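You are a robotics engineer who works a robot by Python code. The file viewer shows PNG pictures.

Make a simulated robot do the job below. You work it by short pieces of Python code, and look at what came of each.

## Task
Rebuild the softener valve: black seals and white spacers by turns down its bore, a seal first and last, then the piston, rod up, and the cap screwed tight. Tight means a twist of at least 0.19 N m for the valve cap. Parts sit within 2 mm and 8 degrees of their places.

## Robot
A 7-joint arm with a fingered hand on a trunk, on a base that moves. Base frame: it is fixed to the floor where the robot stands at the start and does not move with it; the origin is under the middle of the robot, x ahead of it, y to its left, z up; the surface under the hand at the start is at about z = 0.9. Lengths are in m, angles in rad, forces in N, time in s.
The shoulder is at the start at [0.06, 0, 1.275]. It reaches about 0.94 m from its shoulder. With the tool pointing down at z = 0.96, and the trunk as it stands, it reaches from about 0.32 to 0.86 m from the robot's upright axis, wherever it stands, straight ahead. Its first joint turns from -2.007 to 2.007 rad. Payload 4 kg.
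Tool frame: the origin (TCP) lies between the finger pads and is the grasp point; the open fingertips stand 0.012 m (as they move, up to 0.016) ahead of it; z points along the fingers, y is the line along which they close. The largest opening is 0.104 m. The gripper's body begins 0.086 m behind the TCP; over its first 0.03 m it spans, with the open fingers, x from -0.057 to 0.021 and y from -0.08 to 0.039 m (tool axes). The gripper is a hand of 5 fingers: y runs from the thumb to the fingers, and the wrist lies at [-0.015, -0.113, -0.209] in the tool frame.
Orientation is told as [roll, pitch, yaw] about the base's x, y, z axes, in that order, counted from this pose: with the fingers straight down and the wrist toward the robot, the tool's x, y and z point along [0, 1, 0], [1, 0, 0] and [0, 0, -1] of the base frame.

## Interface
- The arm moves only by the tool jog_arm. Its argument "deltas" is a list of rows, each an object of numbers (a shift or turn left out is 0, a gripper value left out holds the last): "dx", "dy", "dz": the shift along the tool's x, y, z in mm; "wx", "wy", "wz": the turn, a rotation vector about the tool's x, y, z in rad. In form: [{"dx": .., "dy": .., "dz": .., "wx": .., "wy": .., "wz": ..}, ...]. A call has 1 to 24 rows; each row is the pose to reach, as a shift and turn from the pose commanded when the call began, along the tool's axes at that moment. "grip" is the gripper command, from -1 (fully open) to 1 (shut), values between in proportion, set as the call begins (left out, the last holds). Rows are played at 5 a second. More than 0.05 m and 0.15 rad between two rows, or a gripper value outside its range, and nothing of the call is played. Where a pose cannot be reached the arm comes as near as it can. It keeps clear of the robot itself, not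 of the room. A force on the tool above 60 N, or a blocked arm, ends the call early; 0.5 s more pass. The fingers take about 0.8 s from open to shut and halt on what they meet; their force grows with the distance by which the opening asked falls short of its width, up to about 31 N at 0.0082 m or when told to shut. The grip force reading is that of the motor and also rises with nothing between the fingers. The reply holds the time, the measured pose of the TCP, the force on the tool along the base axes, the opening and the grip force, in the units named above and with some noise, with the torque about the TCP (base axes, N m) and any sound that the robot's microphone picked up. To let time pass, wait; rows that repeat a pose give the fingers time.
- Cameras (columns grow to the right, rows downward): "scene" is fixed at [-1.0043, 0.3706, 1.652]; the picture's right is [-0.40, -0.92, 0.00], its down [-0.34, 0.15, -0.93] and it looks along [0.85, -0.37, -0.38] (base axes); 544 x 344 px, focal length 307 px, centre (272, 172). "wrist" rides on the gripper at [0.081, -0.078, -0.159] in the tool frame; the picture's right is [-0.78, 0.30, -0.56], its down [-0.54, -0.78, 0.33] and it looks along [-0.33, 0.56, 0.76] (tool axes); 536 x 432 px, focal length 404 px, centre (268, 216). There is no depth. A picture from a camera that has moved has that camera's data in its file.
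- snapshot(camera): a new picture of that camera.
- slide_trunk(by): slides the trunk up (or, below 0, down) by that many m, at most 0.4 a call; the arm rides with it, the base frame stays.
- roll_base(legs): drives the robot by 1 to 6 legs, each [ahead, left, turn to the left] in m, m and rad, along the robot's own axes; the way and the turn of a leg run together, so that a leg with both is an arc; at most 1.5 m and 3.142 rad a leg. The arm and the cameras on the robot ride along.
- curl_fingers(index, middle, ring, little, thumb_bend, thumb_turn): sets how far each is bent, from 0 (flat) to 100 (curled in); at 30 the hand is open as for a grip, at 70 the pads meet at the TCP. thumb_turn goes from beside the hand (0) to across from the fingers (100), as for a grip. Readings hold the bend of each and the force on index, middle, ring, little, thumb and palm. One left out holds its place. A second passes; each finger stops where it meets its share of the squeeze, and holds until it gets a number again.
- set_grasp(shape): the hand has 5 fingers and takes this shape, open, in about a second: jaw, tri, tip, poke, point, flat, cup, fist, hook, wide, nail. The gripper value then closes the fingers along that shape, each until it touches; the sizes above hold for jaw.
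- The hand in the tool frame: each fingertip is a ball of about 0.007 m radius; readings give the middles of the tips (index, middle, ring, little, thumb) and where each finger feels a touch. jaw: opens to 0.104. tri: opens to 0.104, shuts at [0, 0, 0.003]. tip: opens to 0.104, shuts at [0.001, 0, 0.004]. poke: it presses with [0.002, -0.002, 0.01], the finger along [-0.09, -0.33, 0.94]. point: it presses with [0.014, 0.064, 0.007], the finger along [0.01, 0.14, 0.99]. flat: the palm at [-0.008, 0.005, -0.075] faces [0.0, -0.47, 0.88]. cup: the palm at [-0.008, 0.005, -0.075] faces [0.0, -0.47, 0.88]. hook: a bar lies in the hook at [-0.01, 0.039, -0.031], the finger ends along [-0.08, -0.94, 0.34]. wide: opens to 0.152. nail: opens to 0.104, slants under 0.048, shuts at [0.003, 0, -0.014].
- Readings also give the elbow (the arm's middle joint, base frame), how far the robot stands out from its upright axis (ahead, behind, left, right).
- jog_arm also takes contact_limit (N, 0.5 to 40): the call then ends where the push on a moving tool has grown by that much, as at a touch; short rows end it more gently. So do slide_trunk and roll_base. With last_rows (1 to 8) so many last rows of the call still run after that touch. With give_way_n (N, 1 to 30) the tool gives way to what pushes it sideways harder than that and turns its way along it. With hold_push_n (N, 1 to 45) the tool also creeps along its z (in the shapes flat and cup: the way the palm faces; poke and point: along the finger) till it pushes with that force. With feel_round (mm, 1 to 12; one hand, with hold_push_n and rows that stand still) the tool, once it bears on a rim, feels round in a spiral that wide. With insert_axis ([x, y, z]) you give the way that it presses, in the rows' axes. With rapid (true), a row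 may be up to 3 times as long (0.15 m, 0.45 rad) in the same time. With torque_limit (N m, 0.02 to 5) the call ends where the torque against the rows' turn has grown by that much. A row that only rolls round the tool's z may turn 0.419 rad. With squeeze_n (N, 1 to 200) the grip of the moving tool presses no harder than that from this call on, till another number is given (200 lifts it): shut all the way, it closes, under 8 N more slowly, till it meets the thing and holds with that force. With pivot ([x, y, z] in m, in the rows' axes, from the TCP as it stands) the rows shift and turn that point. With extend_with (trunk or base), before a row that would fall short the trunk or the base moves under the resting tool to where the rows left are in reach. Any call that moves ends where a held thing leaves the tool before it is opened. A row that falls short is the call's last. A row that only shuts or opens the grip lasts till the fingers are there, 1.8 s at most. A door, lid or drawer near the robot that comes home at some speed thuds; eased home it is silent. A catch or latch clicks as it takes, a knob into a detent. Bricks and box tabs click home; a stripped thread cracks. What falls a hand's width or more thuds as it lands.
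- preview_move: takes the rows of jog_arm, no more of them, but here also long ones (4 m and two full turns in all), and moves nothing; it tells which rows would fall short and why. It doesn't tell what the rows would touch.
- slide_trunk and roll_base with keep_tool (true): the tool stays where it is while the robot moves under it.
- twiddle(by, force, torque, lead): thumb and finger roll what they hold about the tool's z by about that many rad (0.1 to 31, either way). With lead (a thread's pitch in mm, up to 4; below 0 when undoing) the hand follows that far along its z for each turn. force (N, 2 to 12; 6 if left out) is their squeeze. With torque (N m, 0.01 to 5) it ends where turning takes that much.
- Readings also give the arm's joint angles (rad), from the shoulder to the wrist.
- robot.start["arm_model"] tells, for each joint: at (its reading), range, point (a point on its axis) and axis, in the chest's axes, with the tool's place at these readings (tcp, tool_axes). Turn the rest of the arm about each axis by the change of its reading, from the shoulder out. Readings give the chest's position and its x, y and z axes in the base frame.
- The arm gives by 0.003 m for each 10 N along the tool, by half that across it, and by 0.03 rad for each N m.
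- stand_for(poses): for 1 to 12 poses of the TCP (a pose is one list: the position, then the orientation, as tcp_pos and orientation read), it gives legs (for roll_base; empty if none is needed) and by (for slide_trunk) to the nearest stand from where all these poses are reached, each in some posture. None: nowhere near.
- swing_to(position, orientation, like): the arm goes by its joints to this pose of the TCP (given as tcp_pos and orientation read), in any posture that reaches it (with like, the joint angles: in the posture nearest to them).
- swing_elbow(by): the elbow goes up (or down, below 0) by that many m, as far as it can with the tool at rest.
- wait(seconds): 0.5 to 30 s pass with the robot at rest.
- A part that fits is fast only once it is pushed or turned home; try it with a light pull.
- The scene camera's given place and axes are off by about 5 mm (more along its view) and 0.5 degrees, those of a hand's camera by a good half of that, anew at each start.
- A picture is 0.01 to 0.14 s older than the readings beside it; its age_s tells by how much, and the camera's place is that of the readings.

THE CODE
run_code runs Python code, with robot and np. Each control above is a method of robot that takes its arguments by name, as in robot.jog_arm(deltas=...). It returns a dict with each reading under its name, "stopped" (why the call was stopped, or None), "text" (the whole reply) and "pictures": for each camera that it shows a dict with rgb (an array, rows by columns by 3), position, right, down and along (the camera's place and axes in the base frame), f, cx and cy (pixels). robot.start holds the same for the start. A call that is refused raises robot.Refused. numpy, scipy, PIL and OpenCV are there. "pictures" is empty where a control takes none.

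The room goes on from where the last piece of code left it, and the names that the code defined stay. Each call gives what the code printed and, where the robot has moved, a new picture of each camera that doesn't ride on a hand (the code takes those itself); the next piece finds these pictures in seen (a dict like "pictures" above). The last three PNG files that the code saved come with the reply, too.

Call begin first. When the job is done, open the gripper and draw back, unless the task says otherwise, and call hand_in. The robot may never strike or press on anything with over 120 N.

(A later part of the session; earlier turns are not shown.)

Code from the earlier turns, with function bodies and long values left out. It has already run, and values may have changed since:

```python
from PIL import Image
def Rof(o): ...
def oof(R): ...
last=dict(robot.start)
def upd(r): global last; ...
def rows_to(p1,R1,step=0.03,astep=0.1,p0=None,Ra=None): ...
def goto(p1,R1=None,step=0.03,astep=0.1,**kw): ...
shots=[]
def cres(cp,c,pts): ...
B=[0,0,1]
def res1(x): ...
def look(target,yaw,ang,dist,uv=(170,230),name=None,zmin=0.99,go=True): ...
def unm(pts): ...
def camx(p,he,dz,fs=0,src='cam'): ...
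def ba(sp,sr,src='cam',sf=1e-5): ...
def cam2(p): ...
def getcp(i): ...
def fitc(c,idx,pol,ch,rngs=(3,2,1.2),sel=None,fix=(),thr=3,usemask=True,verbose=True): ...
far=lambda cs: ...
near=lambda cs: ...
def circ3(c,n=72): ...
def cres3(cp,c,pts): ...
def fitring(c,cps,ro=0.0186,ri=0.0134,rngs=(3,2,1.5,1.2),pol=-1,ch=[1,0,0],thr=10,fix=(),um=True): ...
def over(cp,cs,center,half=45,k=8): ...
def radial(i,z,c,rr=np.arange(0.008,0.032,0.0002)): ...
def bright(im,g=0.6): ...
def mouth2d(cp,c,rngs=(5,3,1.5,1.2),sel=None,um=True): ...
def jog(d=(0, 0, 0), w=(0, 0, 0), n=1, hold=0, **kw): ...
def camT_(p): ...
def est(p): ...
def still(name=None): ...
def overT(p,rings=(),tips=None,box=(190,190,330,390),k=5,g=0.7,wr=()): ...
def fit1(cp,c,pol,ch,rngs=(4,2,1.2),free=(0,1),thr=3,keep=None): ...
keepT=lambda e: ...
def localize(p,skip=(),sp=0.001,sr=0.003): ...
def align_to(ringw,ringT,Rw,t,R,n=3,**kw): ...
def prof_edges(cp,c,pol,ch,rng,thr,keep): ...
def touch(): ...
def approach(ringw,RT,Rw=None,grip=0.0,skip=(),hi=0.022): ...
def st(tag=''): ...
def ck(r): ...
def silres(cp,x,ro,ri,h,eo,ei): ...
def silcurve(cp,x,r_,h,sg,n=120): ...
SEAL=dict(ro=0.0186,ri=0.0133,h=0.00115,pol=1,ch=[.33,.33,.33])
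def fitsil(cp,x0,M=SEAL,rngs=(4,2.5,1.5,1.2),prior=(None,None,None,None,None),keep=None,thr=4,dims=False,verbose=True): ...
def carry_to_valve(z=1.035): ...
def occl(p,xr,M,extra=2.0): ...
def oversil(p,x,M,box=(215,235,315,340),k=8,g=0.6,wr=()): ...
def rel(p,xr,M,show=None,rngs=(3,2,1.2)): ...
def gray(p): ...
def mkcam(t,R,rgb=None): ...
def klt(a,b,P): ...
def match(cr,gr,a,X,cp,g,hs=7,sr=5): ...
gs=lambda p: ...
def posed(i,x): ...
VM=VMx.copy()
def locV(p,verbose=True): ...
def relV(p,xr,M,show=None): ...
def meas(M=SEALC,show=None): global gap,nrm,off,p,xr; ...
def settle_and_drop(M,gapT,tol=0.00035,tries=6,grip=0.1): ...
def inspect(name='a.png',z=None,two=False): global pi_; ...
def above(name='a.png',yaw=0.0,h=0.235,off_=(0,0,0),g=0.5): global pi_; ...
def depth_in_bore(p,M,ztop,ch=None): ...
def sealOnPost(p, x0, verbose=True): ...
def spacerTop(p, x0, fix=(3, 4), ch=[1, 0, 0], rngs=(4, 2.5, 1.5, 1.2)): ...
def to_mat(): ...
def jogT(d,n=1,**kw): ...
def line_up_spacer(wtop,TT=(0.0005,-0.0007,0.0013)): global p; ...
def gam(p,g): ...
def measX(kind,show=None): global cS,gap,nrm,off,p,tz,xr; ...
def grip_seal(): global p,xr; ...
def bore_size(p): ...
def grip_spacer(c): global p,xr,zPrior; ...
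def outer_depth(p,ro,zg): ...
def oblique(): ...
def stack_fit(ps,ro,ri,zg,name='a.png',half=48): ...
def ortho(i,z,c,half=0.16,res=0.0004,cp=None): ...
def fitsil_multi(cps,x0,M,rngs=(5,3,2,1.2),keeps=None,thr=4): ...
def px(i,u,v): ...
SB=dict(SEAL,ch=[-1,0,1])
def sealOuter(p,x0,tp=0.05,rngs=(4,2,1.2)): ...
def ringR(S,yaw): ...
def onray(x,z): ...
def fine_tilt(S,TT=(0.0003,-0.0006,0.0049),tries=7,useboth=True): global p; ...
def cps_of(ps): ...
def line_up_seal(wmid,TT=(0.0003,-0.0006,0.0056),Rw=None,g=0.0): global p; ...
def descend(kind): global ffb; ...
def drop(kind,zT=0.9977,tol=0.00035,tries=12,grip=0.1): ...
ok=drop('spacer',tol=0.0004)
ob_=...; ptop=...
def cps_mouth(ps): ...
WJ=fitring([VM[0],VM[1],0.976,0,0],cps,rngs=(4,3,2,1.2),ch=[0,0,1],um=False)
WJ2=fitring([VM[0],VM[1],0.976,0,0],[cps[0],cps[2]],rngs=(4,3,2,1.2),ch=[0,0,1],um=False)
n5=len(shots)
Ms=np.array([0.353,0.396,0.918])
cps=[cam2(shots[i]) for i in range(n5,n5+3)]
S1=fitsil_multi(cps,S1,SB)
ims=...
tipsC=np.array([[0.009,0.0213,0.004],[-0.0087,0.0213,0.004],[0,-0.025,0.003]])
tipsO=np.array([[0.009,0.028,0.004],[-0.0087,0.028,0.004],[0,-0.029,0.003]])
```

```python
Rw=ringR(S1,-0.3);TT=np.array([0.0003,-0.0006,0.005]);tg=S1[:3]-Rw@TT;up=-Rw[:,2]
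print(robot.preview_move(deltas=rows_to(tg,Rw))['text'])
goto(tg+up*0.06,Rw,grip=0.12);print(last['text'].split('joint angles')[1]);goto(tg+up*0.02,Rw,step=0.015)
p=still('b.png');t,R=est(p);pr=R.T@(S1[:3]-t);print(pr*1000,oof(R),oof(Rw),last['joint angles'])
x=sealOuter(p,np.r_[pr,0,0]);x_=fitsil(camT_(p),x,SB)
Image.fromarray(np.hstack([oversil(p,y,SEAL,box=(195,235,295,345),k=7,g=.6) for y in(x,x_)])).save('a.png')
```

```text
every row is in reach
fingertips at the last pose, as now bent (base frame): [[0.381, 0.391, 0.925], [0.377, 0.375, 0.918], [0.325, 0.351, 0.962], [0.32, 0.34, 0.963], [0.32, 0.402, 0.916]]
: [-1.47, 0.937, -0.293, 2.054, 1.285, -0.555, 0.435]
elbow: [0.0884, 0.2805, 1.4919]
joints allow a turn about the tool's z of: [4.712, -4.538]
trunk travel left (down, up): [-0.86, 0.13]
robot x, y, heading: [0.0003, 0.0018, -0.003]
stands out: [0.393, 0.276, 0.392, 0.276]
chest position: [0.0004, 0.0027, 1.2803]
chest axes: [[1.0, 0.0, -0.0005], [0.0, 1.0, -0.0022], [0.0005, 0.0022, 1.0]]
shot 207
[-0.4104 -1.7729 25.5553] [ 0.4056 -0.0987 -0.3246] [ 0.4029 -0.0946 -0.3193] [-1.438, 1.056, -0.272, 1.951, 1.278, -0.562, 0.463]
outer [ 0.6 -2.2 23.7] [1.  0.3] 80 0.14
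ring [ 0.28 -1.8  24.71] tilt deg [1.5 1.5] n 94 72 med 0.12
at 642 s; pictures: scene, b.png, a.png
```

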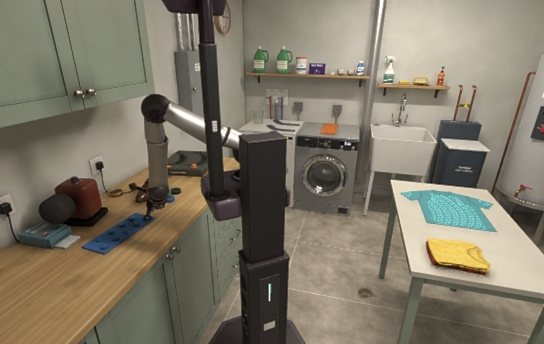

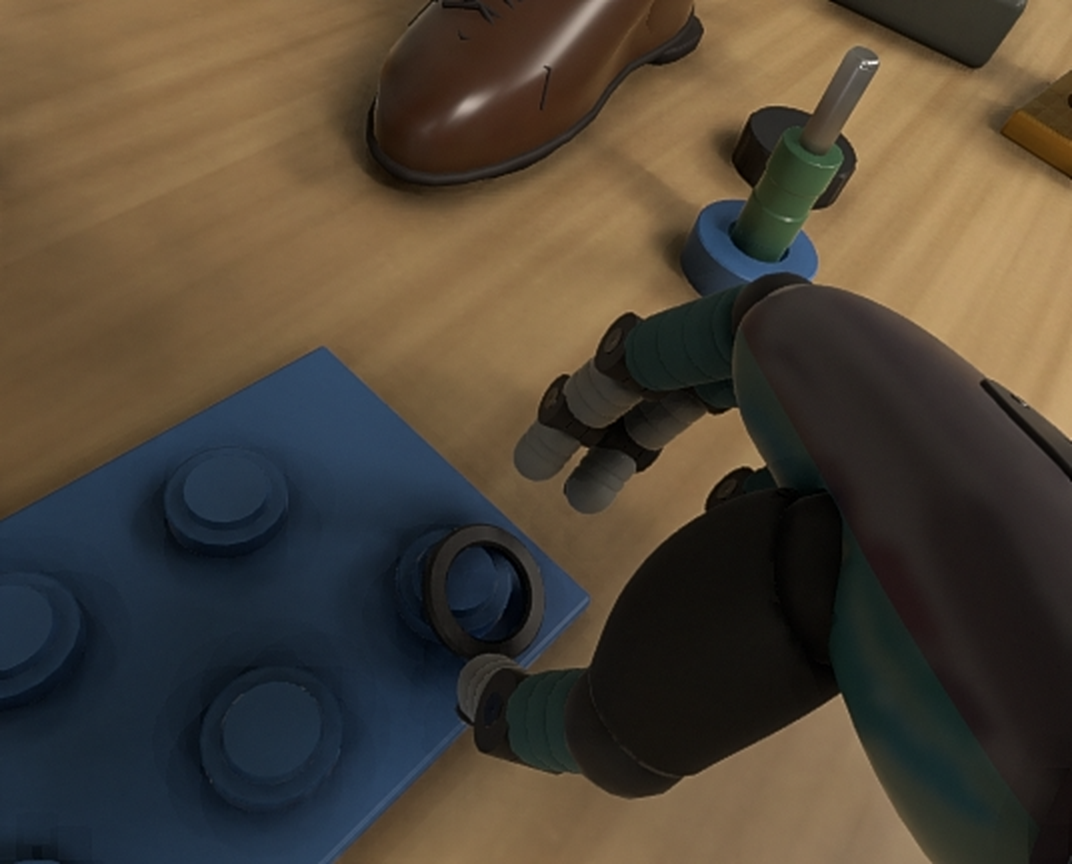

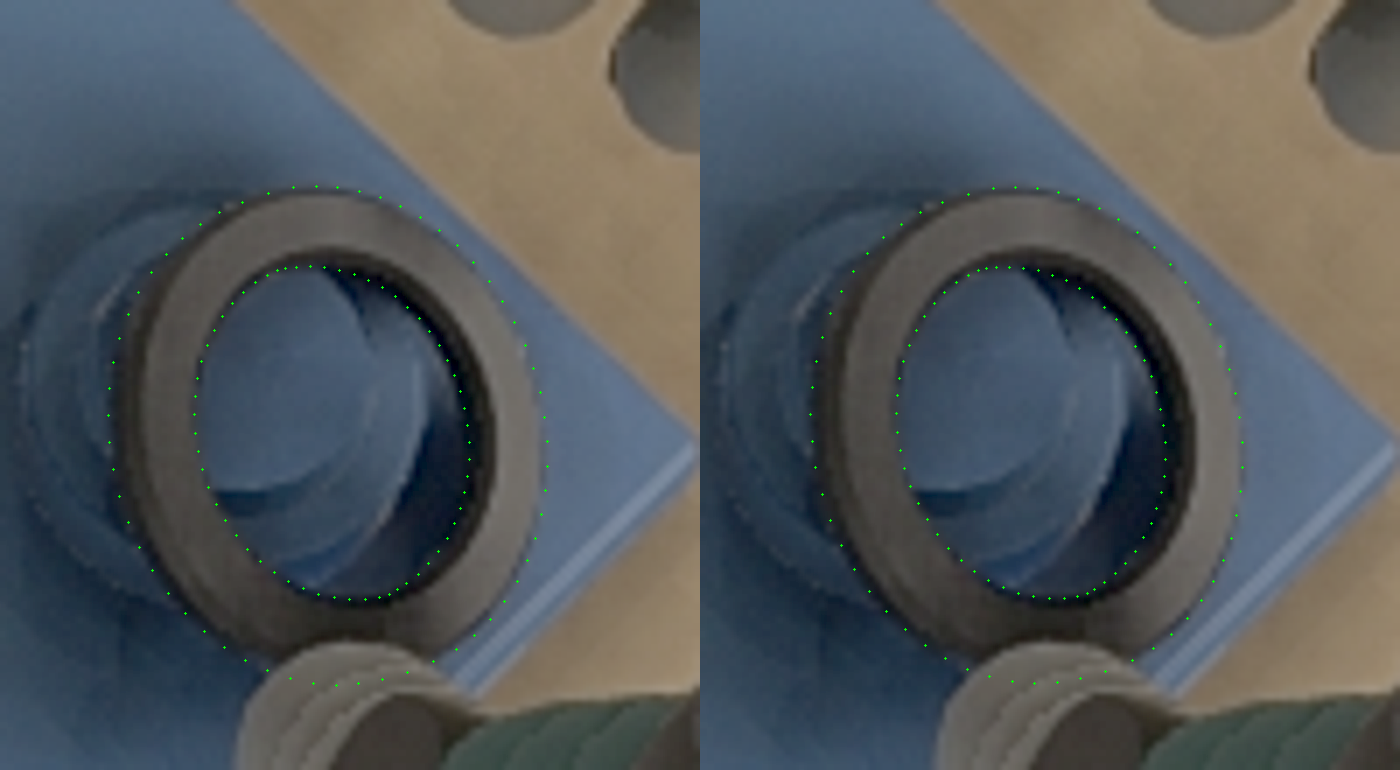

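```python
try: okk=fine_tilt(S1,TT=(0.0003,-0.0006,0.005),tries=5)
except RuntimeError as ex: print(ex);okk=False
print(okk)
p=still();st();t,R=est(p);pr=R.T@(S1[:3]-t);x=sealOuter(p,np.r_[pr,0,0]);x_=fitsil(camT_(p),x,SB);print(pr)
Image.fromarray(np.hstack([oversil(p,y,SEAL,box=(210,225,310,345),k=7,g=.6) for y in(x,x_)])).save('a.png')
```

```text
outer [ 0.6 -2.2 23.7] [1.  0.3] 80 0.14
ring [ 0.28 -1.8  24.71] tilt deg [1.5 1.5] n 94 72 med 0.12 
pred [-0.4 -1.8 25.6] err [ 0.1  -1.36 19.27]
 642.3 z 0.9398 w 0.0474 ff [0.1, 0.1, 0.1] mF  [-0.35, -0.35, 0.08] touch None tips [[0.0095, 0.0299, 0.0036], [-0.0088, 0.0297, 0.0039], [0.0002, -0.0316, 0.0023]]
STOPPED stopped in row 4: the force on the tool changed by as much as was asked; the commanded pose now lies on the row's line, as far along as the tool got
stopped in row 4: the force on the tool changed by as much as was asked; the commanded pose now lies on the row's line, as far along as the tool got
False
shot 208
 644.8 z 0.9251 w 0.0464 ff [0.1, 0.0, 2.5] mF  [0.45, -0.31, 2.56] touch  [-, -, -, -, [-0.0054, -0.0336, 0.0109]] tips [[0.0095, 0.0299, 0.0036], [-0.0088, 0.0297, 0.0039], [-0.0005, -0.0312, 0.0031]]
outer [-1.5  2.  10.9] [ 0.1 -1.1] 61 0.17
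ring [ 0.39 -0.38  6.25] tilt deg [1.8 1.6] n 93 79 med 0.13 
[-0.0009  0.0006  0.0081]
at 645 s; pictures: scene, a.png
```

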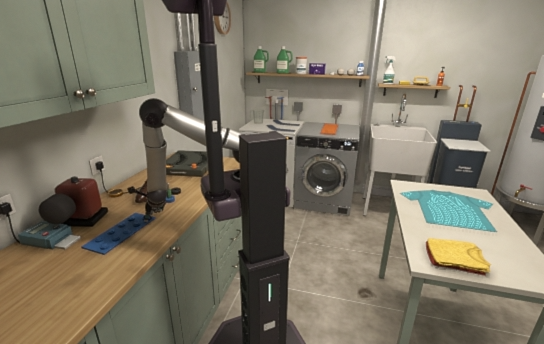

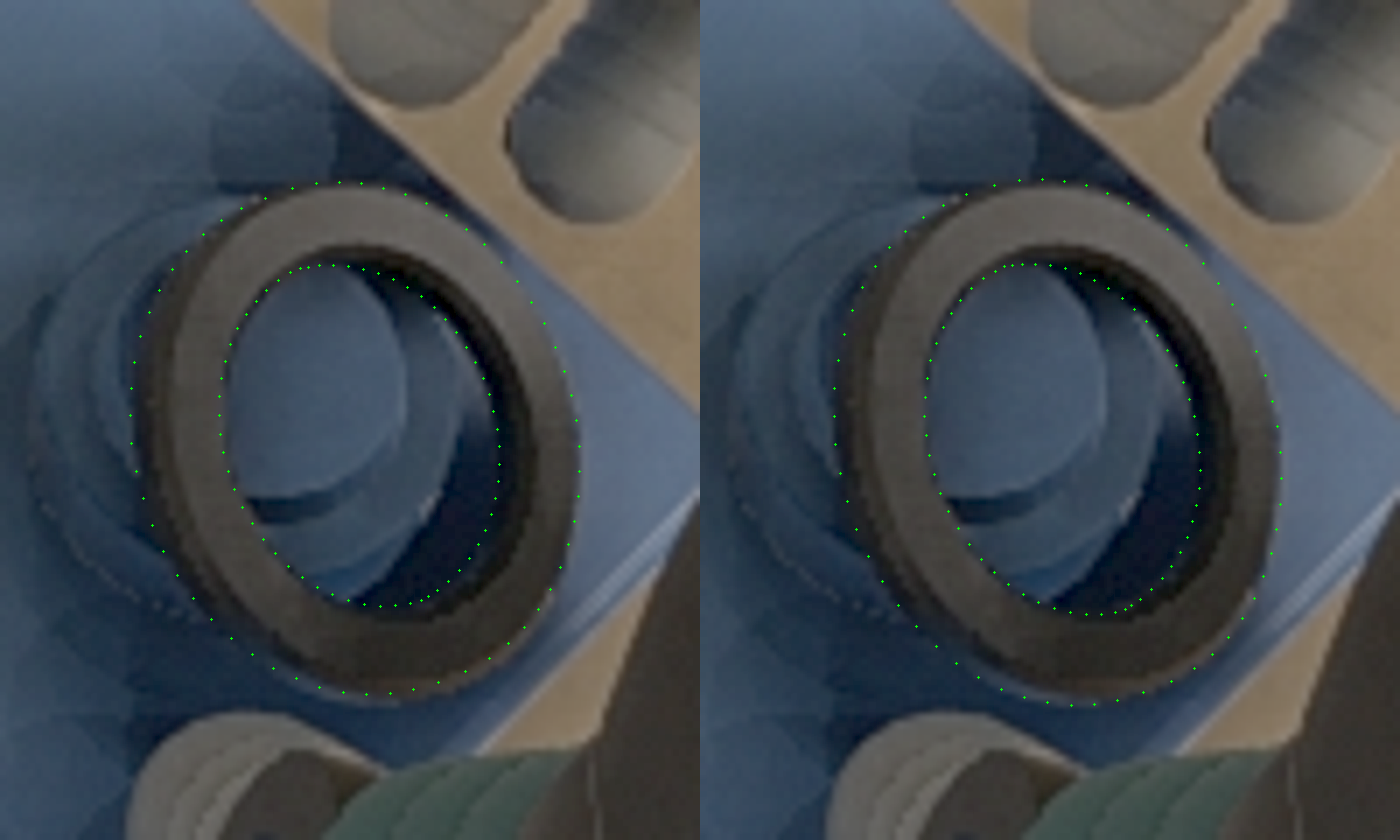

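```python
jog(up*0.05,n=5)
goto([0.352,0.392,0.975],Rof([0,0,0.8]));r=upd(robot.set_grasp(shape='poke'))
goto([0.351,0.392,0.95],Rof([0,0,0.8]),step=0.01);p=still('b.png');print(last['fingertips'],last['joint angles'])
cps=[cam2(shots[i]) for i in (204,205,206)]+[cam2(p)]
x=fitsil(cam2(p),S1,SB,prior=(None,None,0.0003,0.03,0.03),keep=lambda e:e[:,0]<262)
PG=fitc([0.3555,0.4003,0.9198,0.0105],[204,205,206,len(shots)-1],-1,B,sel=None,fix=(2,3),thr=2,usemask=False,rngs=(2.5,1.5,1.2))
Image.fromarray(np.hstack([bright(over(cp,[np.r_[S1[:3],0.0185,S1[3:]],PG,[*PG[:2],0.916,0.0153]],Ms,half=55,k=4),0.7) for cp in cps])).save('a.png')
```

```text
shot 209
[[0.0033, -0.0014, 0.0028], [-0.0095, -0.0045, -0.0471], [-0.0258, -0.0071, -0.0546], [-0.0362, -0.0093, -0.0607], [0.0064, -0.0031, -0.0409]] [-1.031, 0.909, -0.122, 1.957, 0.037, -0.36, 0.148]
ring [351.95 392.16 916.16] tilt deg [ 21.5 -11. ] n 93 97 med 0.15 
[0.355  0.3997 0.9198 0.0105] med 0.27 109
at 653 s; pictures: scene, b.png, a.png
```

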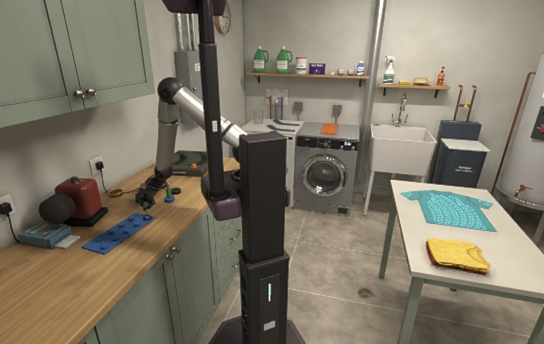

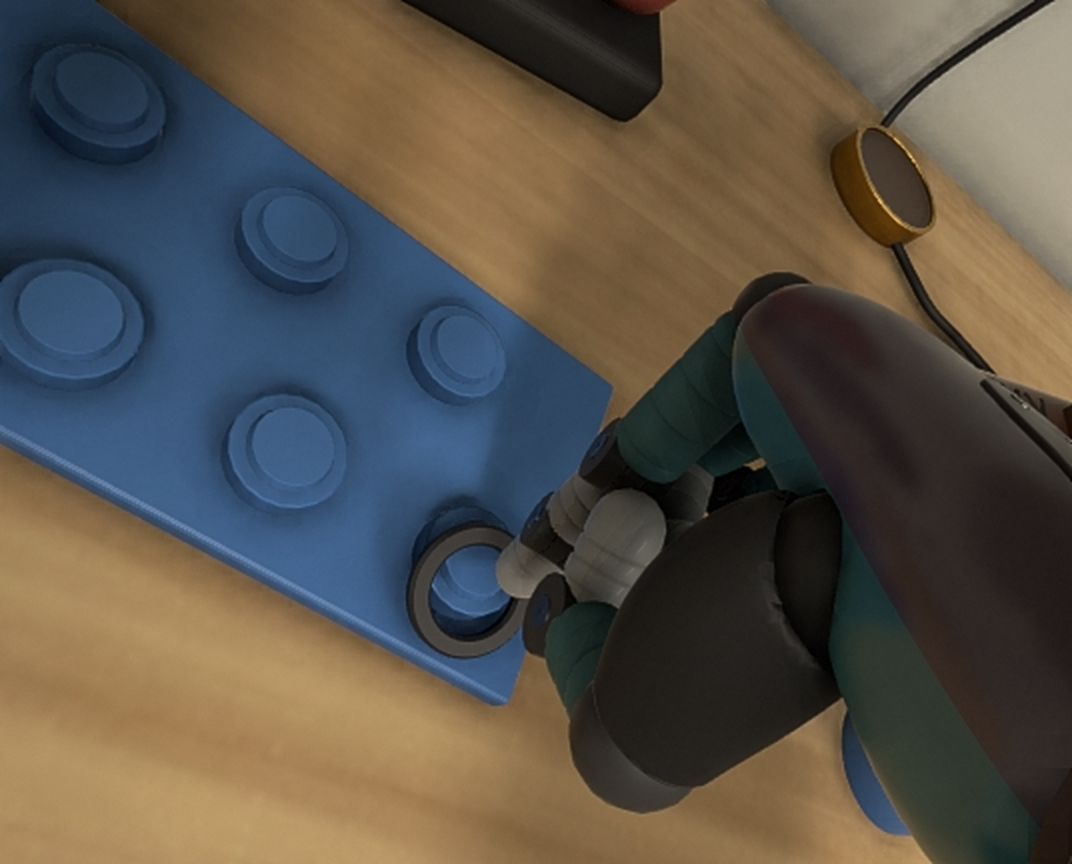

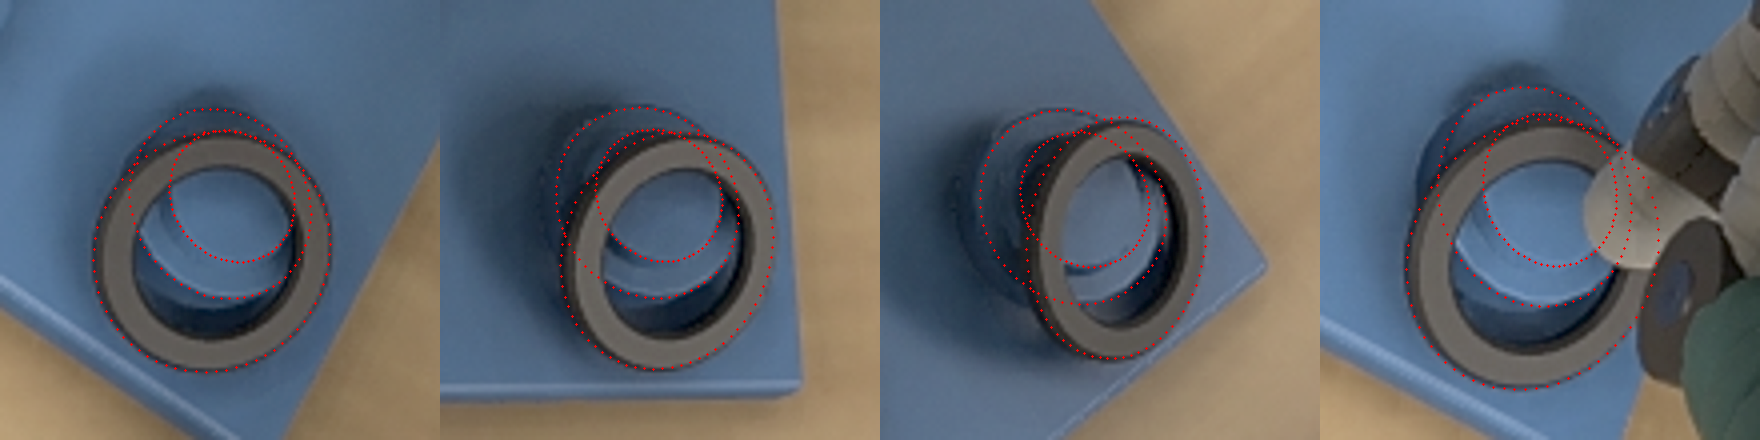

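```python
PGc=np.array([0.3553,0.4001]);RC=np.array([0.3517,0.392]);dd=(PGc-RC)/np.linalg.norm(PGc-RC);tip=np.array([0.0028,-0.001,0.003])
t,R=est(p);d=np.r_[RC+dd*0.004,0.932]-(t+R@tip);ck(jog(d,n=4,contact_limit=3))
for k in range(8):
    jog([0,0,-0.001],hold=1);st()
    if last['finger forces'][0]>0.3:break
p=still();t,R=est(p);print('tip',t+R@tip);qs=[p]
jog([0,0,0.0012],hold=1);st()
cur=(t+R@tip)[:2];d=PGc+dd*0.002-cur
r=jog(np.r_[d,0],n=6,contact_limit=3);p=still();st();qs.append(p);t,R=est(p);print('tip',t+R@tip)
cur=(t+R@tip)[:2];d=PGc+dd*0.0068-cur
r=jog(np.r_[d,0],n=6,contact_limit=3);p=still();st();qs.append(p);t,R=est(p);print('tip',t+R@tip)
Image.fromarray(np.hstack([overT(q,box=(205,225,315,355),k=5,g=.7) for q in qs])).save('a.png')
```

```text
654.9 z 0.9364 w 0.0 ff [0.0, 0.0, 0.1] mF None touch None tips [[0.0033, 0.0003, 0.0028], [-0.0095, -0.0045, -0.0471], [0.0064, -0.0031, -0.0409]]
 655.5 z 0.934 w 0.0 ff [0.0, 0.1, 0.0] mF None touch None tips [[0.0033, 0.0003, 0.0028], [-0.0095, -0.0045, -0.0471], [0.0064, -0.0031, -0.0409]]
 656.0 z 0.9339 w 0.0 ff [0.1, 0.0, 0.0] mF None touch None tips [[0.0033, 0.0003, 0.0028], [-0.0095, -0.0045, -0.0471], [0.0064, -0.0031, -0.0409]]
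 656.7 z 0.932 w 0.0 ff [0.0, 0.1, 0.1] mF None touch None tips [[0.0033, 0.0003, 0.0028], [-0.0095, -0.0045, -0.0471], [0.0064, -0.0031, -0.0409]]
 657.3 z 0.931 w 0.0 ff [0.1, 0.0, 0.0] mF None touch None tips [[0.0033, 0.0003, 0.0028], [-0.0095, -0.0045, -0.0471], [0.0064, -0.0031, -0.0409]]
 657.7 z 0.9309 w 0.0 ff [0.0, 0.0, 0.1] mF None touch None tips [[0.0033, 0.0003, 0.0028], [-0.0095, -0.0045, -0.0471], [0.0064, -0.0031, -0.0409]]
 658.3 z 0.9305 w 0.0 ff [0.4, 0.0, 0.1] mF None touch  [[0.0045, 0.0025, 0.0112], -, -, -, -] tips [[0.0033, 0.0003, 0.0028], [-0.0095, -0.0045, -0.0471], [0.0064, -0.0031, -0.0409]]
shot 210
tip [0.3522 0.3968 0.9273]
 659.5 z 0.9311 w 0.0 ff [0.1, 0.0, 0.1] mF None touch None tips [[0.0024, 0.0005, 0.0027], [-0.0095, -0.0045, -0.0471], [0.0064, -0.0031, -0.0409]]
shot 211
 661.8 z 0.9307 w 0.0 ff [0.1, 0.0, 0.1] mF  [0.1, 0.32, -0.22] touch None tips [[0.0036, 0.0, 0.0028], [-0.0095, -0.0045, -0.0471], [0.0064, -0.0031, -0.0409]]
tip [0.3565 0.4005 0.9279]
shot 212
 664.1 z 0.9303 w 0.0 ff [0.1, 0.1, 0.1] mF  [-0.15, 0.19, 0.21] touch None tips [[0.0024, 0.001, 0.0035], [-0.0095, -0.0045, -0.0471], [0.0064, -0.0031, -0.0409]]
tip [0.3576 0.4078 0.9274]
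at 664 s; pictures: scene, a.png
```

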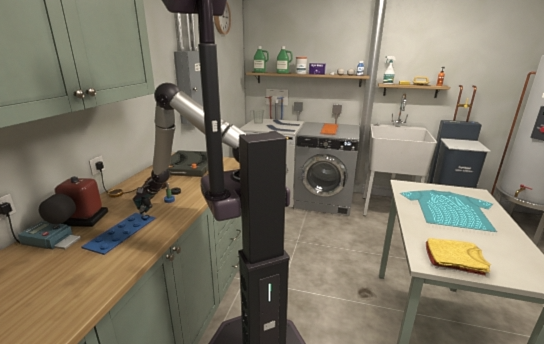

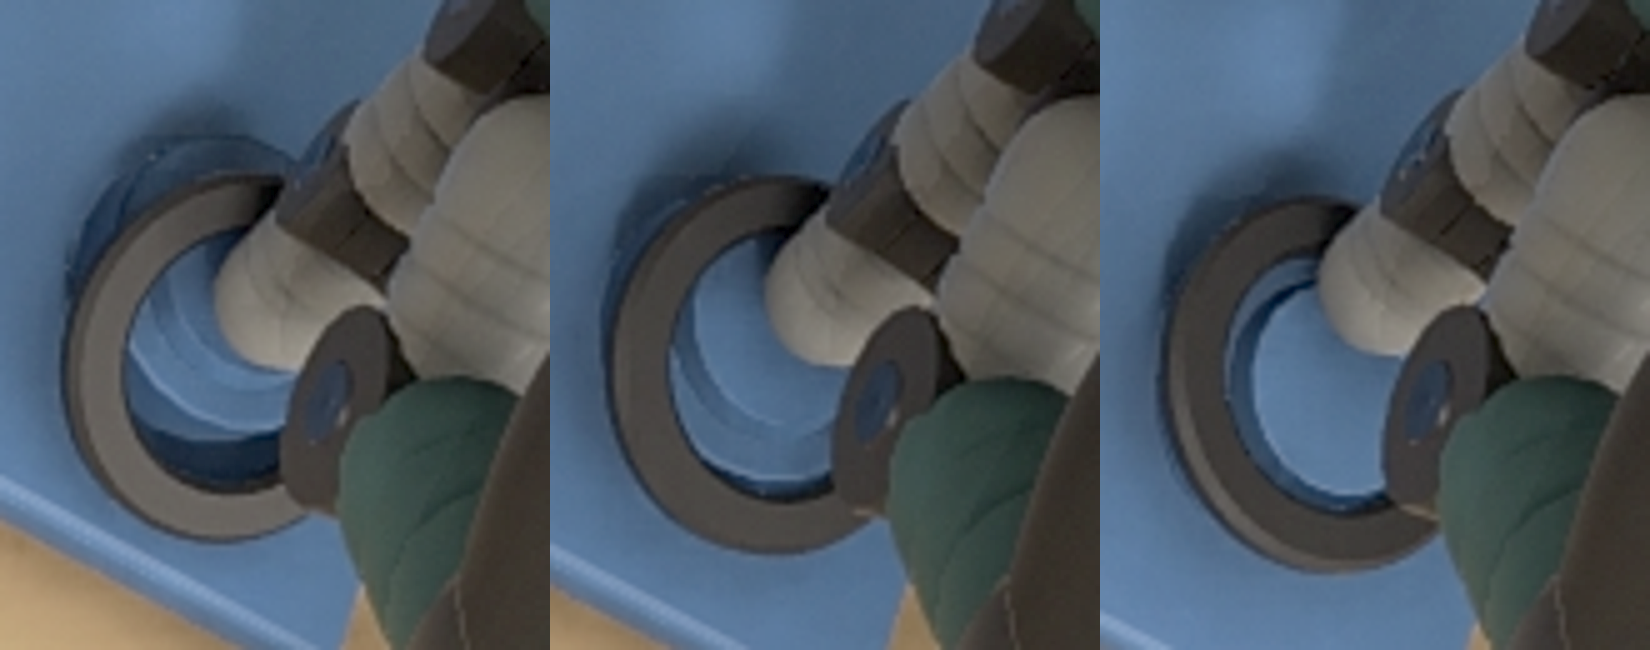

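```python
jog([0,0,0.05],n=5);upd(robot.set_grasp(shape='tri'));jog(grip=0.05)
if line_up_seal(np.array([0.3556,0.4012,0.918]),TT=(0.0005,-0.0004,0.0057),g=0.05): grip_seal()
```

```text
shot 213
peg-> [ 1.2 -0.8 26.1] 0.1 seal [ 3.  -0.8 24.4] 92 0.13
pred [ 1.2 -0.1 24.8] [-0.0068 -0.0008  0.7944] [-1.08, 0.944, -0.169, 1.916, 0.021, -0.347, 0.208]
shot 214
peg-> [-1.  -0.9  6.9] 0.11 seal [ 0.6 -0.8  5.5] 75 0.12
pred [-1.5 -0.6  5.8] [ 0.0026 -0.0025  0.8002]
 672.8 z 0.9238 w 0.0492 ff [0.0, 0.0, 0.0] mF  [0.13, 0.21, 0.19] touch None tips [[0.0084, 0.0324, 0.005], [-0.0088, 0.0312, 0.0047], [-0.0003, -0.0314, 0.0035]]
err [-0.26 -0.11  0.99]
shot 215
peg-> [-1.1 -1.   7.1] 0.1 seal [ 0.6 -0.9  5.6] 75 0.13
pred [-1.5 -0.7  5.9] [ 0.0026 -0.0025  0.8002]
 673.7 z 0.9239 w 0.0492 ff [0.0, 0.0, 0.0] mF  [0.02, 0.29, -0.14] touch None tips [[0.0084, 0.0324, 0.005], [-0.0088, 0.0312, 0.0047], [-0.0003, -0.0314, 0.0035]]
err [-0.3  -0.17  1.12]
shot 216
peg-> [-0.9 -0.3  5.3] 0.11 seal [ 0.8 -0.3  3.8] 73 0.12
pred [-0.4  0.2  3.7] [ 0.0021 -0.0013  0.7998]
 675.1 z 0.9213 w 0.0492 ff [0.0, 0.0, 0.0] mF  [-0.07, -0.05, -0.04] touch None tips [[0.0084, 0.0324, 0.005], [-0.0088, 0.0312, 0.0047], [-0.0003, -0.0314, 0.0035]]
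err [-0.05  0.43 -0.74]
shot 217
peg-> [-1.  -0.4  5.4] 0.11 seal [ 0.8 -0.4  3.8] 76 0.12
pred [-0.4  0.1  3.8] [ 0.0021 -0.0024  0.7998]
 676.0 z 0.9214 w 0.0492 ff [0.0, 0.0, 0.0] mF  [0.22, -0.05, -0.14] touch None tips [[0.0084, 0.0324, 0.005], [-0.0088, 0.0312, 0.0047], [-0.0003, -0.0314, 0.0035]]
err [-0.08  0.36 -0.63]
shot 218
peg-> [-0.5 -0.9  6.4] 0.11 seal [ 1.2 -0.9  4.9] 78 0.11
pred [-0.5 -0.1  6.2] [ 0.0025 -0.0022  0.8002]
 677.1 z 0.9241 w 0.0492 ff [0.0, 0.1, 0.0] mF  [-0.11, -0.15, -0.39] touch None tips [[0.0084, 0.0324, 0.005], [-0.0088, 0.0312, 0.0047], [-0.0003, -0.0314, 0.0035]]
err [ 0.2  -0.    0.65]
shot 219
peg-> [-1.3 -0.8  5.8] 0.1 seal [ 0.6 -1.1  3.8] 67 0.12
pred [-0.1 -0.4  4.9] [ 0.0027 -0.003   0.8   ]
 678.1 z 0.9231 w 0.0492 ff [0.0, 0.0, 0.0] mF  [0.17, -0.09, -0.02] touch None tips [[0.0084, 0.0324, 0.005], [-0.0088, 0.0312, 0.0047], [-0.0003, -0.0314, 0.0035]]
err [-0.51 -0.05 -0.16]
closed 679.7 z 0.9232 w 0.0319 ff [1.4, 1.7, 3.2] mF  [-0.13, 0.0, -0.02] touch  [[0.0068, 0.0167, 0.0033], [-0.0059, 0.0183, 0.0038], -, -, [-0.0006, -0.0178, 0.0031]] tips [[0.0085, 0.0216, 0.0041], [-0.0096, 0.0228, 0.0045], [0.0003, -0.0238, 0.0026]]
shot 220
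lift 681.1 z 0.9308 w 0.0319 ff [1.6, 1.8, 3.1] mF None touch  [[0.0059, 0.0174, 0.0043], [-0.0054, 0.0176, 0.0039], -, -, [-0.0003, -0.0181, 0.0032]] tips [[0.0085, 0.0216, 0.0041], [-0.0096, 0.0228, 0.0045], [0.0003, -0.0238, 0.0026]]
shot 221
shot 222
up 683.0 z 0.956 w 0.0329 ff [1.4, 1.5, 2.8] mF  [0.07, -0.31, 0.33] touch  [[0.0057, 0.0172, 0.0043], [-0.0057, 0.0183, 0.0041], -, -, [0.0004, -0.0175, 0.0029]] tips [[0.0085, 0.0216, 0.0041], [-0.0096, 0.0228, 0.0045], [0.0013, -0.024, 0.0028]]
ring [-1.06  0.45  3.97] tilt deg [1.2 1.3] n 81 120 med 0.11
at 683 s; pictures: scene, b.png, a.png
```

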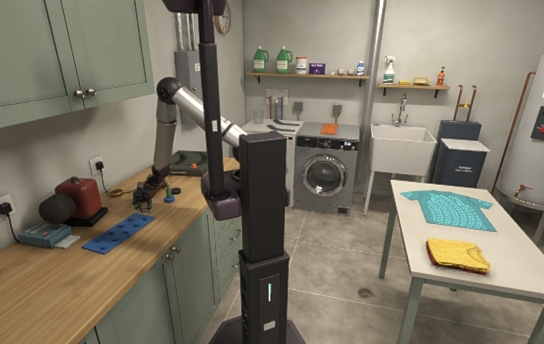

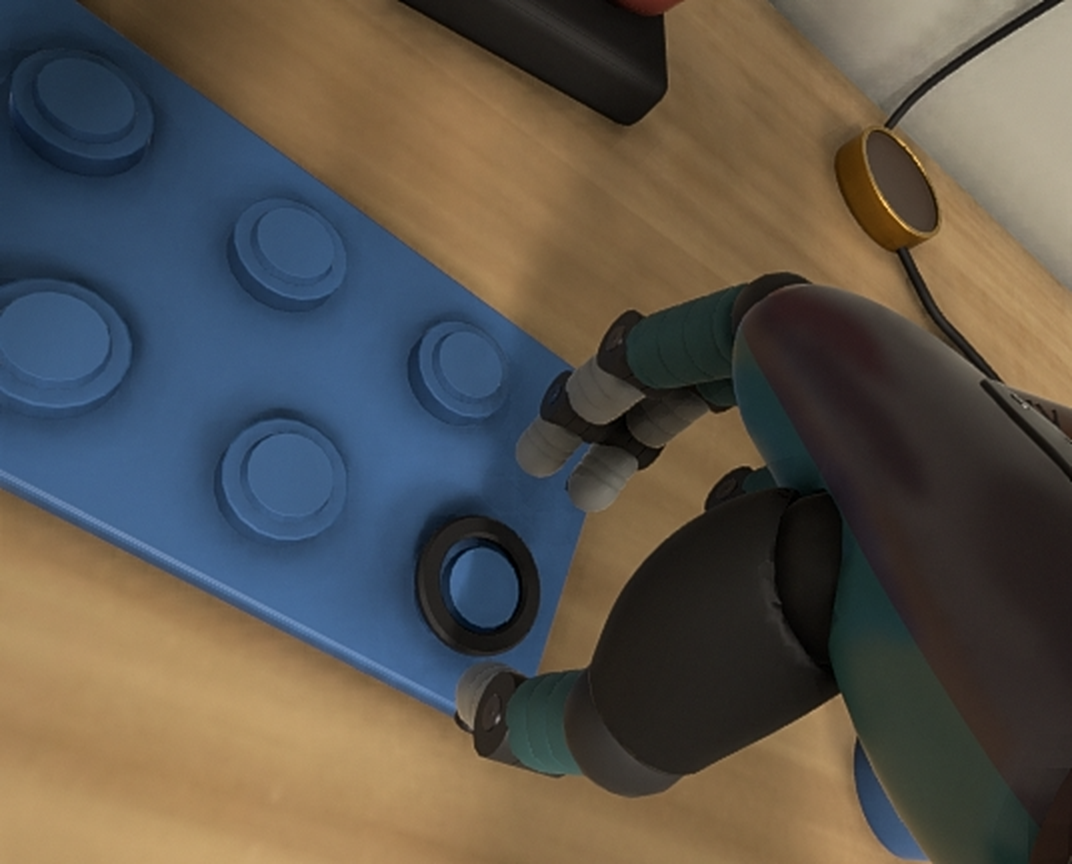

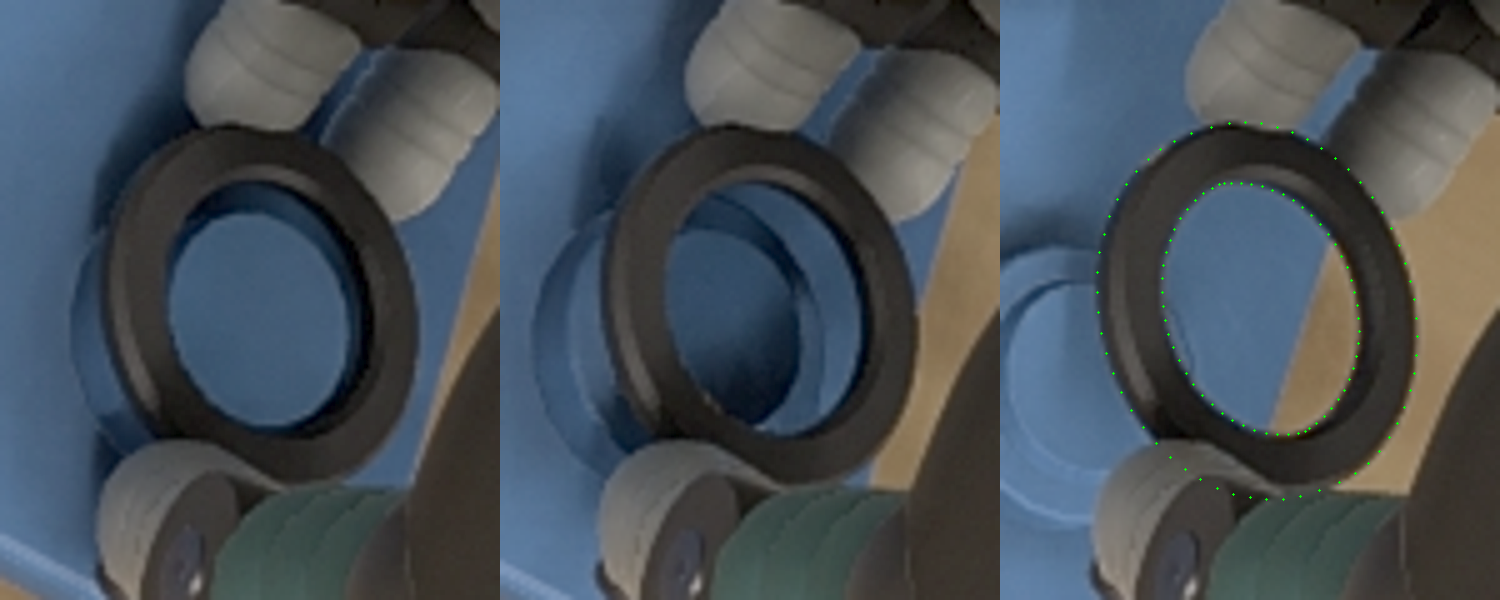

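```python
SEALC=dict(SEAL,ch=[1.2,0,-0.6])
carry_to_valve();descend('seal');print(last['joint angles'],last['elbow'])
ok=drop('seal',tol=0.0004,tries=14)
if ok:
    q=still();Image.fromarray(overT(q,box=(190,225,320,355),k=7,g=0.7)).save('c.png')
    t,R=locV(q);cp=mkcam(t,R,q['rgb'])
    c_=np.array([VM[0],VM[1],0.9795,0,0]);x=fitsil(cp,c_,dict(SEAL,ch=[1,0,-1]),keep=lambda e:cres(cp,VM,e)<-2,rngs=(3,2,1.2),prior=(.0005,.0005,None,None,None))
```

```text
shot 223
ring [-0.93  0.79  4.19] tilt deg [0.8 0.5] n 79 120 med 0.11 
locV n 63 dx [ 0.3  0.2 -0.  -0.2  0.   0.5] med 0.06
tool [ 0.7011 -0.0003  1.0342] OFFSET mm [-1.98  1.12] by edges [-2.37  1.75] 40 gap mm 45.71 tilt [ 0.6 -0.4]
shot 224
ring [-1.02  0.92  4.38] tilt deg [1.2 0.4] n 68 103 med 0.12 
locV n 65 dx [-0.3 -0.7  0.6  0.5 -0.3 -0.4] med 0.05
tool [0.6983 0.0013 1.0083] OFFSET mm [ 0.72 -0.4 ] by edges [ 0.46 -0.51] 48 gap mm 19.64 tilt [ 0.9 -0.4]
shot 225
ring [-1.16  1.04  4.53] tilt deg [1.2 0. ] n 65 92 med 0.21 
locV n 64 dx [-0.2  0.2  0.1 -0.4 -0.2  0.6] med 0.06
tool [ 0.699  -0.0005  0.9989] OFFSET mm [-0.1   1.53] by edges [-1.18  1.34] 4 gap mm 10.03 tilt [1. 0.]
 695.6 z 0.9983 w 0.0311 ff [1.1, 2.1, 2.9] mF  [0.36, 0.09, -0.15] touch  [[0.0054, 0.017, 0.0036], [-0.0057, 0.0175, 0.004], -, -, [0.0003, -0.0178, 0.0029]] tips [[0.0085, 0.0216, 0.0041], [-0.0096, 0.0228, 0.0045], [0.0002, -0.0239, 0.0029]]
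[0.079, 0.991, 0.072, 1.433, -0.326, 0.07, 0.258] [0.3538, -0.0224, 1.4714]
shot 226
ring [-1.09  0.99  4.51] tilt deg [1.4 0.4] n 65 87 med 0.13 
locV n 63 dx [ 0.7 -0.3 -0.1  0.5 -0.2  0.6] med 0.06
tool [0.6982 0.0008 0.9979] OFFSET mm [0.75 0.12] by edges [-3.68  1.66] 2 gap mm 9.11 tilt [ 1.1 -0.4]
 696.6 z 0.9982 w 0.0311 ff [1.0, 2.0, 2.9] mF  [0.14, -0.03, 0.06] touch  [[0.0065, 0.0171, 0.0036], [-0.006, 0.0175, 0.0039], -, -, [-0.0001, -0.0182, 0.0035]] tips [[0.0085, 0.0216, 0.0041], [-0.0096, 0.0228, 0.0045], [0.0002, -0.0239, 0.0029]]
shot 227
ring [-1.01  0.89  4.4 ] tilt deg [1.  0.6] n 67 87 med 0.13 
locV n 64 dx [-0.2 -0.4  0.5  0.4  0.1  0.2] med 0.06
tool [0.6993 0.0014 0.998 ] OFFSET mm [-0.22 -0.51] by edges [-4.5   0.83] 10 gap mm 9.33 tilt [ 0.7 -0.6]
 697.5 z 0.9976 w 0.0311 ff [1.0, 2.0, 2.9] mF  [0.27, -0.14, -0.21] touch  [[0.006, 0.0172, 0.0039], [-0.0057, 0.0176, 0.0039], -, -, [0.0002, -0.0181, 0.0029]] tips [[0.0085, 0.0216, 0.0041], [-0.0096, 0.0228, 0.0045], [0.0002, -0.0239, 0.0029]]
shot 228
ring [-1.    0.89  4.36] tilt deg [1.1 0.6] n 68 87 med 0.12 
locV n 64 dx [-0.2 -0.4  0.5  0.6 -0.1  0.2] med 0.06
tool [0.6993 0.0013 0.9981] OFFSET mm [-0.23 -0.49] by edges [-3.58  0.24] 5 gap mm 9.38 tilt [ 0.8 -0.6]
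 698.3 z 0.9976 w 0.0311 ff [1.0, 2.0, 2.9] mF  [0.04, -0.29, -0.48] touch  [[0.0064, 0.0174, 0.0044], [-0.0067, 0.0184, 0.0042], -, -, [-0.0002, -0.0183, 0.003]] tips [[0.0085, 0.0216, 0.0041], [-0.0096, 0.0228, 0.0045], [0.0002, -0.0239, 0.0029]]
shot 229
ring [-1.11  0.98  4.57] tilt deg [1.1 0.4] n 67 85 med 0.13 
locV n 64 dx [-0.1 -0.2  0.1 -0.3 -0.3  0.5] med 0.07
tool [0.699  0.0014 0.9972] OFFSET mm [-0.06 -0.46] by edges [ 1.59 -1.48] 16 gap mm 8.34 tilt [ 0.9 -0.4]
 699.4 z 0.9971 w 0.0311 ff [1.0, 2.1, 2.9] mF  [-0.19, 0.07, 0.07] touch  [[0.0058, 0.0167, 0.0039], [-0.0054, 0.0183, 0.0035], -, -, [-0.0002, -0.0179, 0.0024]] tips [[0.0085, 0.0216, 0.0041], [-0.0096, 0.0228, 0.0045], [0.0002, -0.0239, 0.0029]]
shot 230
ring [-1.03  0.94  4.46] tilt deg [1.2 0.5] n 66 83 med 0.12 
locV n 62 dx [-0.7  0.  -0.2  0.7 -0.3 -0. ] med 0.06
tool [0.6984 0.0005 0.9985] OFFSET mm [0.58 0.36] by edges [-0.51  0.2 ] 2 gap mm 9.69 tilt [ 1.  -0.5]
 700.4 z 0.9993 w 0.0311 ff [1.0, 2.0, 3.0] mF  [0.17, 0.02, 0.22] touch  [[0.006, 0.0164, 0.0035], [-0.006, 0.0178, 0.0046], -, -, [-0.0003, -0.0183, 0.0026]] tips [[0.0085, 0.0216, 0.0041], [-0.0096, 0.0228, 0.0045], [0.0002, -0.0239, 0.0029]]
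shot 231
ring [-0.97  0.87  4.3 ] tilt deg [1.2 0.6] n 66 85 med 0.13 
locV n 65 dx [-0.1  0.3  0.1  0.3  0.  -0.2] med 0.08
tool [0.6995 0.001  0.9976] OFFSET mm [-0.4  -0.21] by edges [ 1.15 -1.29] 17 gap mm 8.93 tilt [ 1.  -0.6]
 701.4 z 0.9981 w 0.0311 ff [1.0, 2.0, 2.8] mF  [0.15, 0.24, -0.34] touch  [[0.0067, 0.0168, 0.0037], [-0.0058, 0.0176, 0.0041], -, -, [-0.0004, -0.0175, 0.0025]] tips [[0.0085, 0.0216, 0.0041], [-0.0096, 0.0228, 0.0045], [0.0002, -0.0239, 0.0029]]
shot 232
ring [-0.93  0.83  4.21] tilt deg [1.3 0.7] n 65 90 med 0.12 
locV n 65 dx [-0.1  0.3  0.1  0.3  0.  -0.2] med 0.08
tool [0.6995 0.001  0.9976] OFFSET mm [-0.36 -0.24] by edges [-0.13 -0.99] 5 gap mm 9.07 tilt [ 1.1 -0.7]
 702.1 z 0.9981 w 0.0311 ff [1.0, 2.1, 2.9] mF  [0.23, -0.05, 0.36] touch  [[0.0054, 0.0166, 0.0044], [-0.006, 0.0178, 0.0039], -, -, [-0.0002, -0.0187, 0.0038]] tips [[0.0085, 0.0216, 0.0041], [-0.0096, 0.0228, 0.0045], [0.0002, -0.0239, 0.0029]]
shot 233
ring [-0.95  0.85  4.27] tilt deg [1.3 0.7] n 65 84 med 0.12 
locV n 62 dx [ 0.4 -0.2  0.2  0.4 -0.9  0.3] med 0.06
tool [0.6989 0.0001 0.9978] OFFSET mm [0.2  0.66] by edges [-2.63  1.26] 2 gap mm 9.22 tilt [ 1.  -0.7]
 703.2 z 0.9974 w 0.0311 ff [1.0, 2.0, 3.0] mF  [0.24, 0.08, -0.15] touch  [[0.0059, 0.0169, 0.0043], [-0.0057, 0.0189, 0.0051], -, -, [0.0006, -0.0182, 0.0029]] tips [[0.0085, 0.0216, 0.0041], [-0.0096, 0.0228, 0.0045], [0.0002, -0.0239, 0.0029]]
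shot 234
ring [-0.96  0.87  4.29] tilt deg [1.3 0.7] n 65 87 med 0.13 
locV n 64 dx [ 0.5 -0.2  0.2  0.5 -0.9  0.3] med 0.06
tool [0.6989 0.0001 0.9978] OFFSET mm [0.18 0.68] by edges [-0.91  0.46] 2 gap mm 9.17 tilt [ 1.  -0.7]
 703.9 z 0.9974 w 0.0311 ff [1.0, 2.0, 2.8] mF  [-0.47, -0.34, 0.07] touch  [[0.0059, 0.0164, 0.0045], [-0.0059, 0.0182, 0.004], -, -, [0.0003, -0.0186, 0.0031]] tips [[0.0085, 0.0216, 0.0041], [-0.0096, 0.0228, 0.0045], [0.0002, -0.0239, 0.0029]]
shot 235
ring [-1.    0.9   4.38] tilt deg [1.2 0.5] n 67 86 med 0.12 
locV n 65 dx [-0.5 -0.3  0.6  0.6 -0.  -0.6] med 0.08
tool [0.699  0.0011 0.9969] OFFSET mm [-0.01 -0.25] by edges [ 0.54 -1.1 ] 5 gap mm 8.19 tilt [ 0.9 -0.5]
 704.9 z 0.996 w 0.0311 ff [1.1, 2.0, 2.9] mF  [-0.08, -0.05, 0.04] touch  [[0.0067, 0.0175, 0.004], [-0.006, 0.0178, 0.0042], -, -, [0.0001, -0.0183, 0.0033]] tips [[0.0085, 0.0216, 0.0041], [-0.0096, 0.0228, 0.0045], [0.0002, -0.0239, 0.0029]]
RELEASED []
shot 236
locV n 65 dx [-0.5 -0.3  0.6  0.6  0.  -0.6] med 0.07
ring [700.02   0.03 979.69] tilt deg [ 0.2 -0.5] n 51 40 med 0.19
at 707 s; pictures: scene, a.png, b.png, c.png
```

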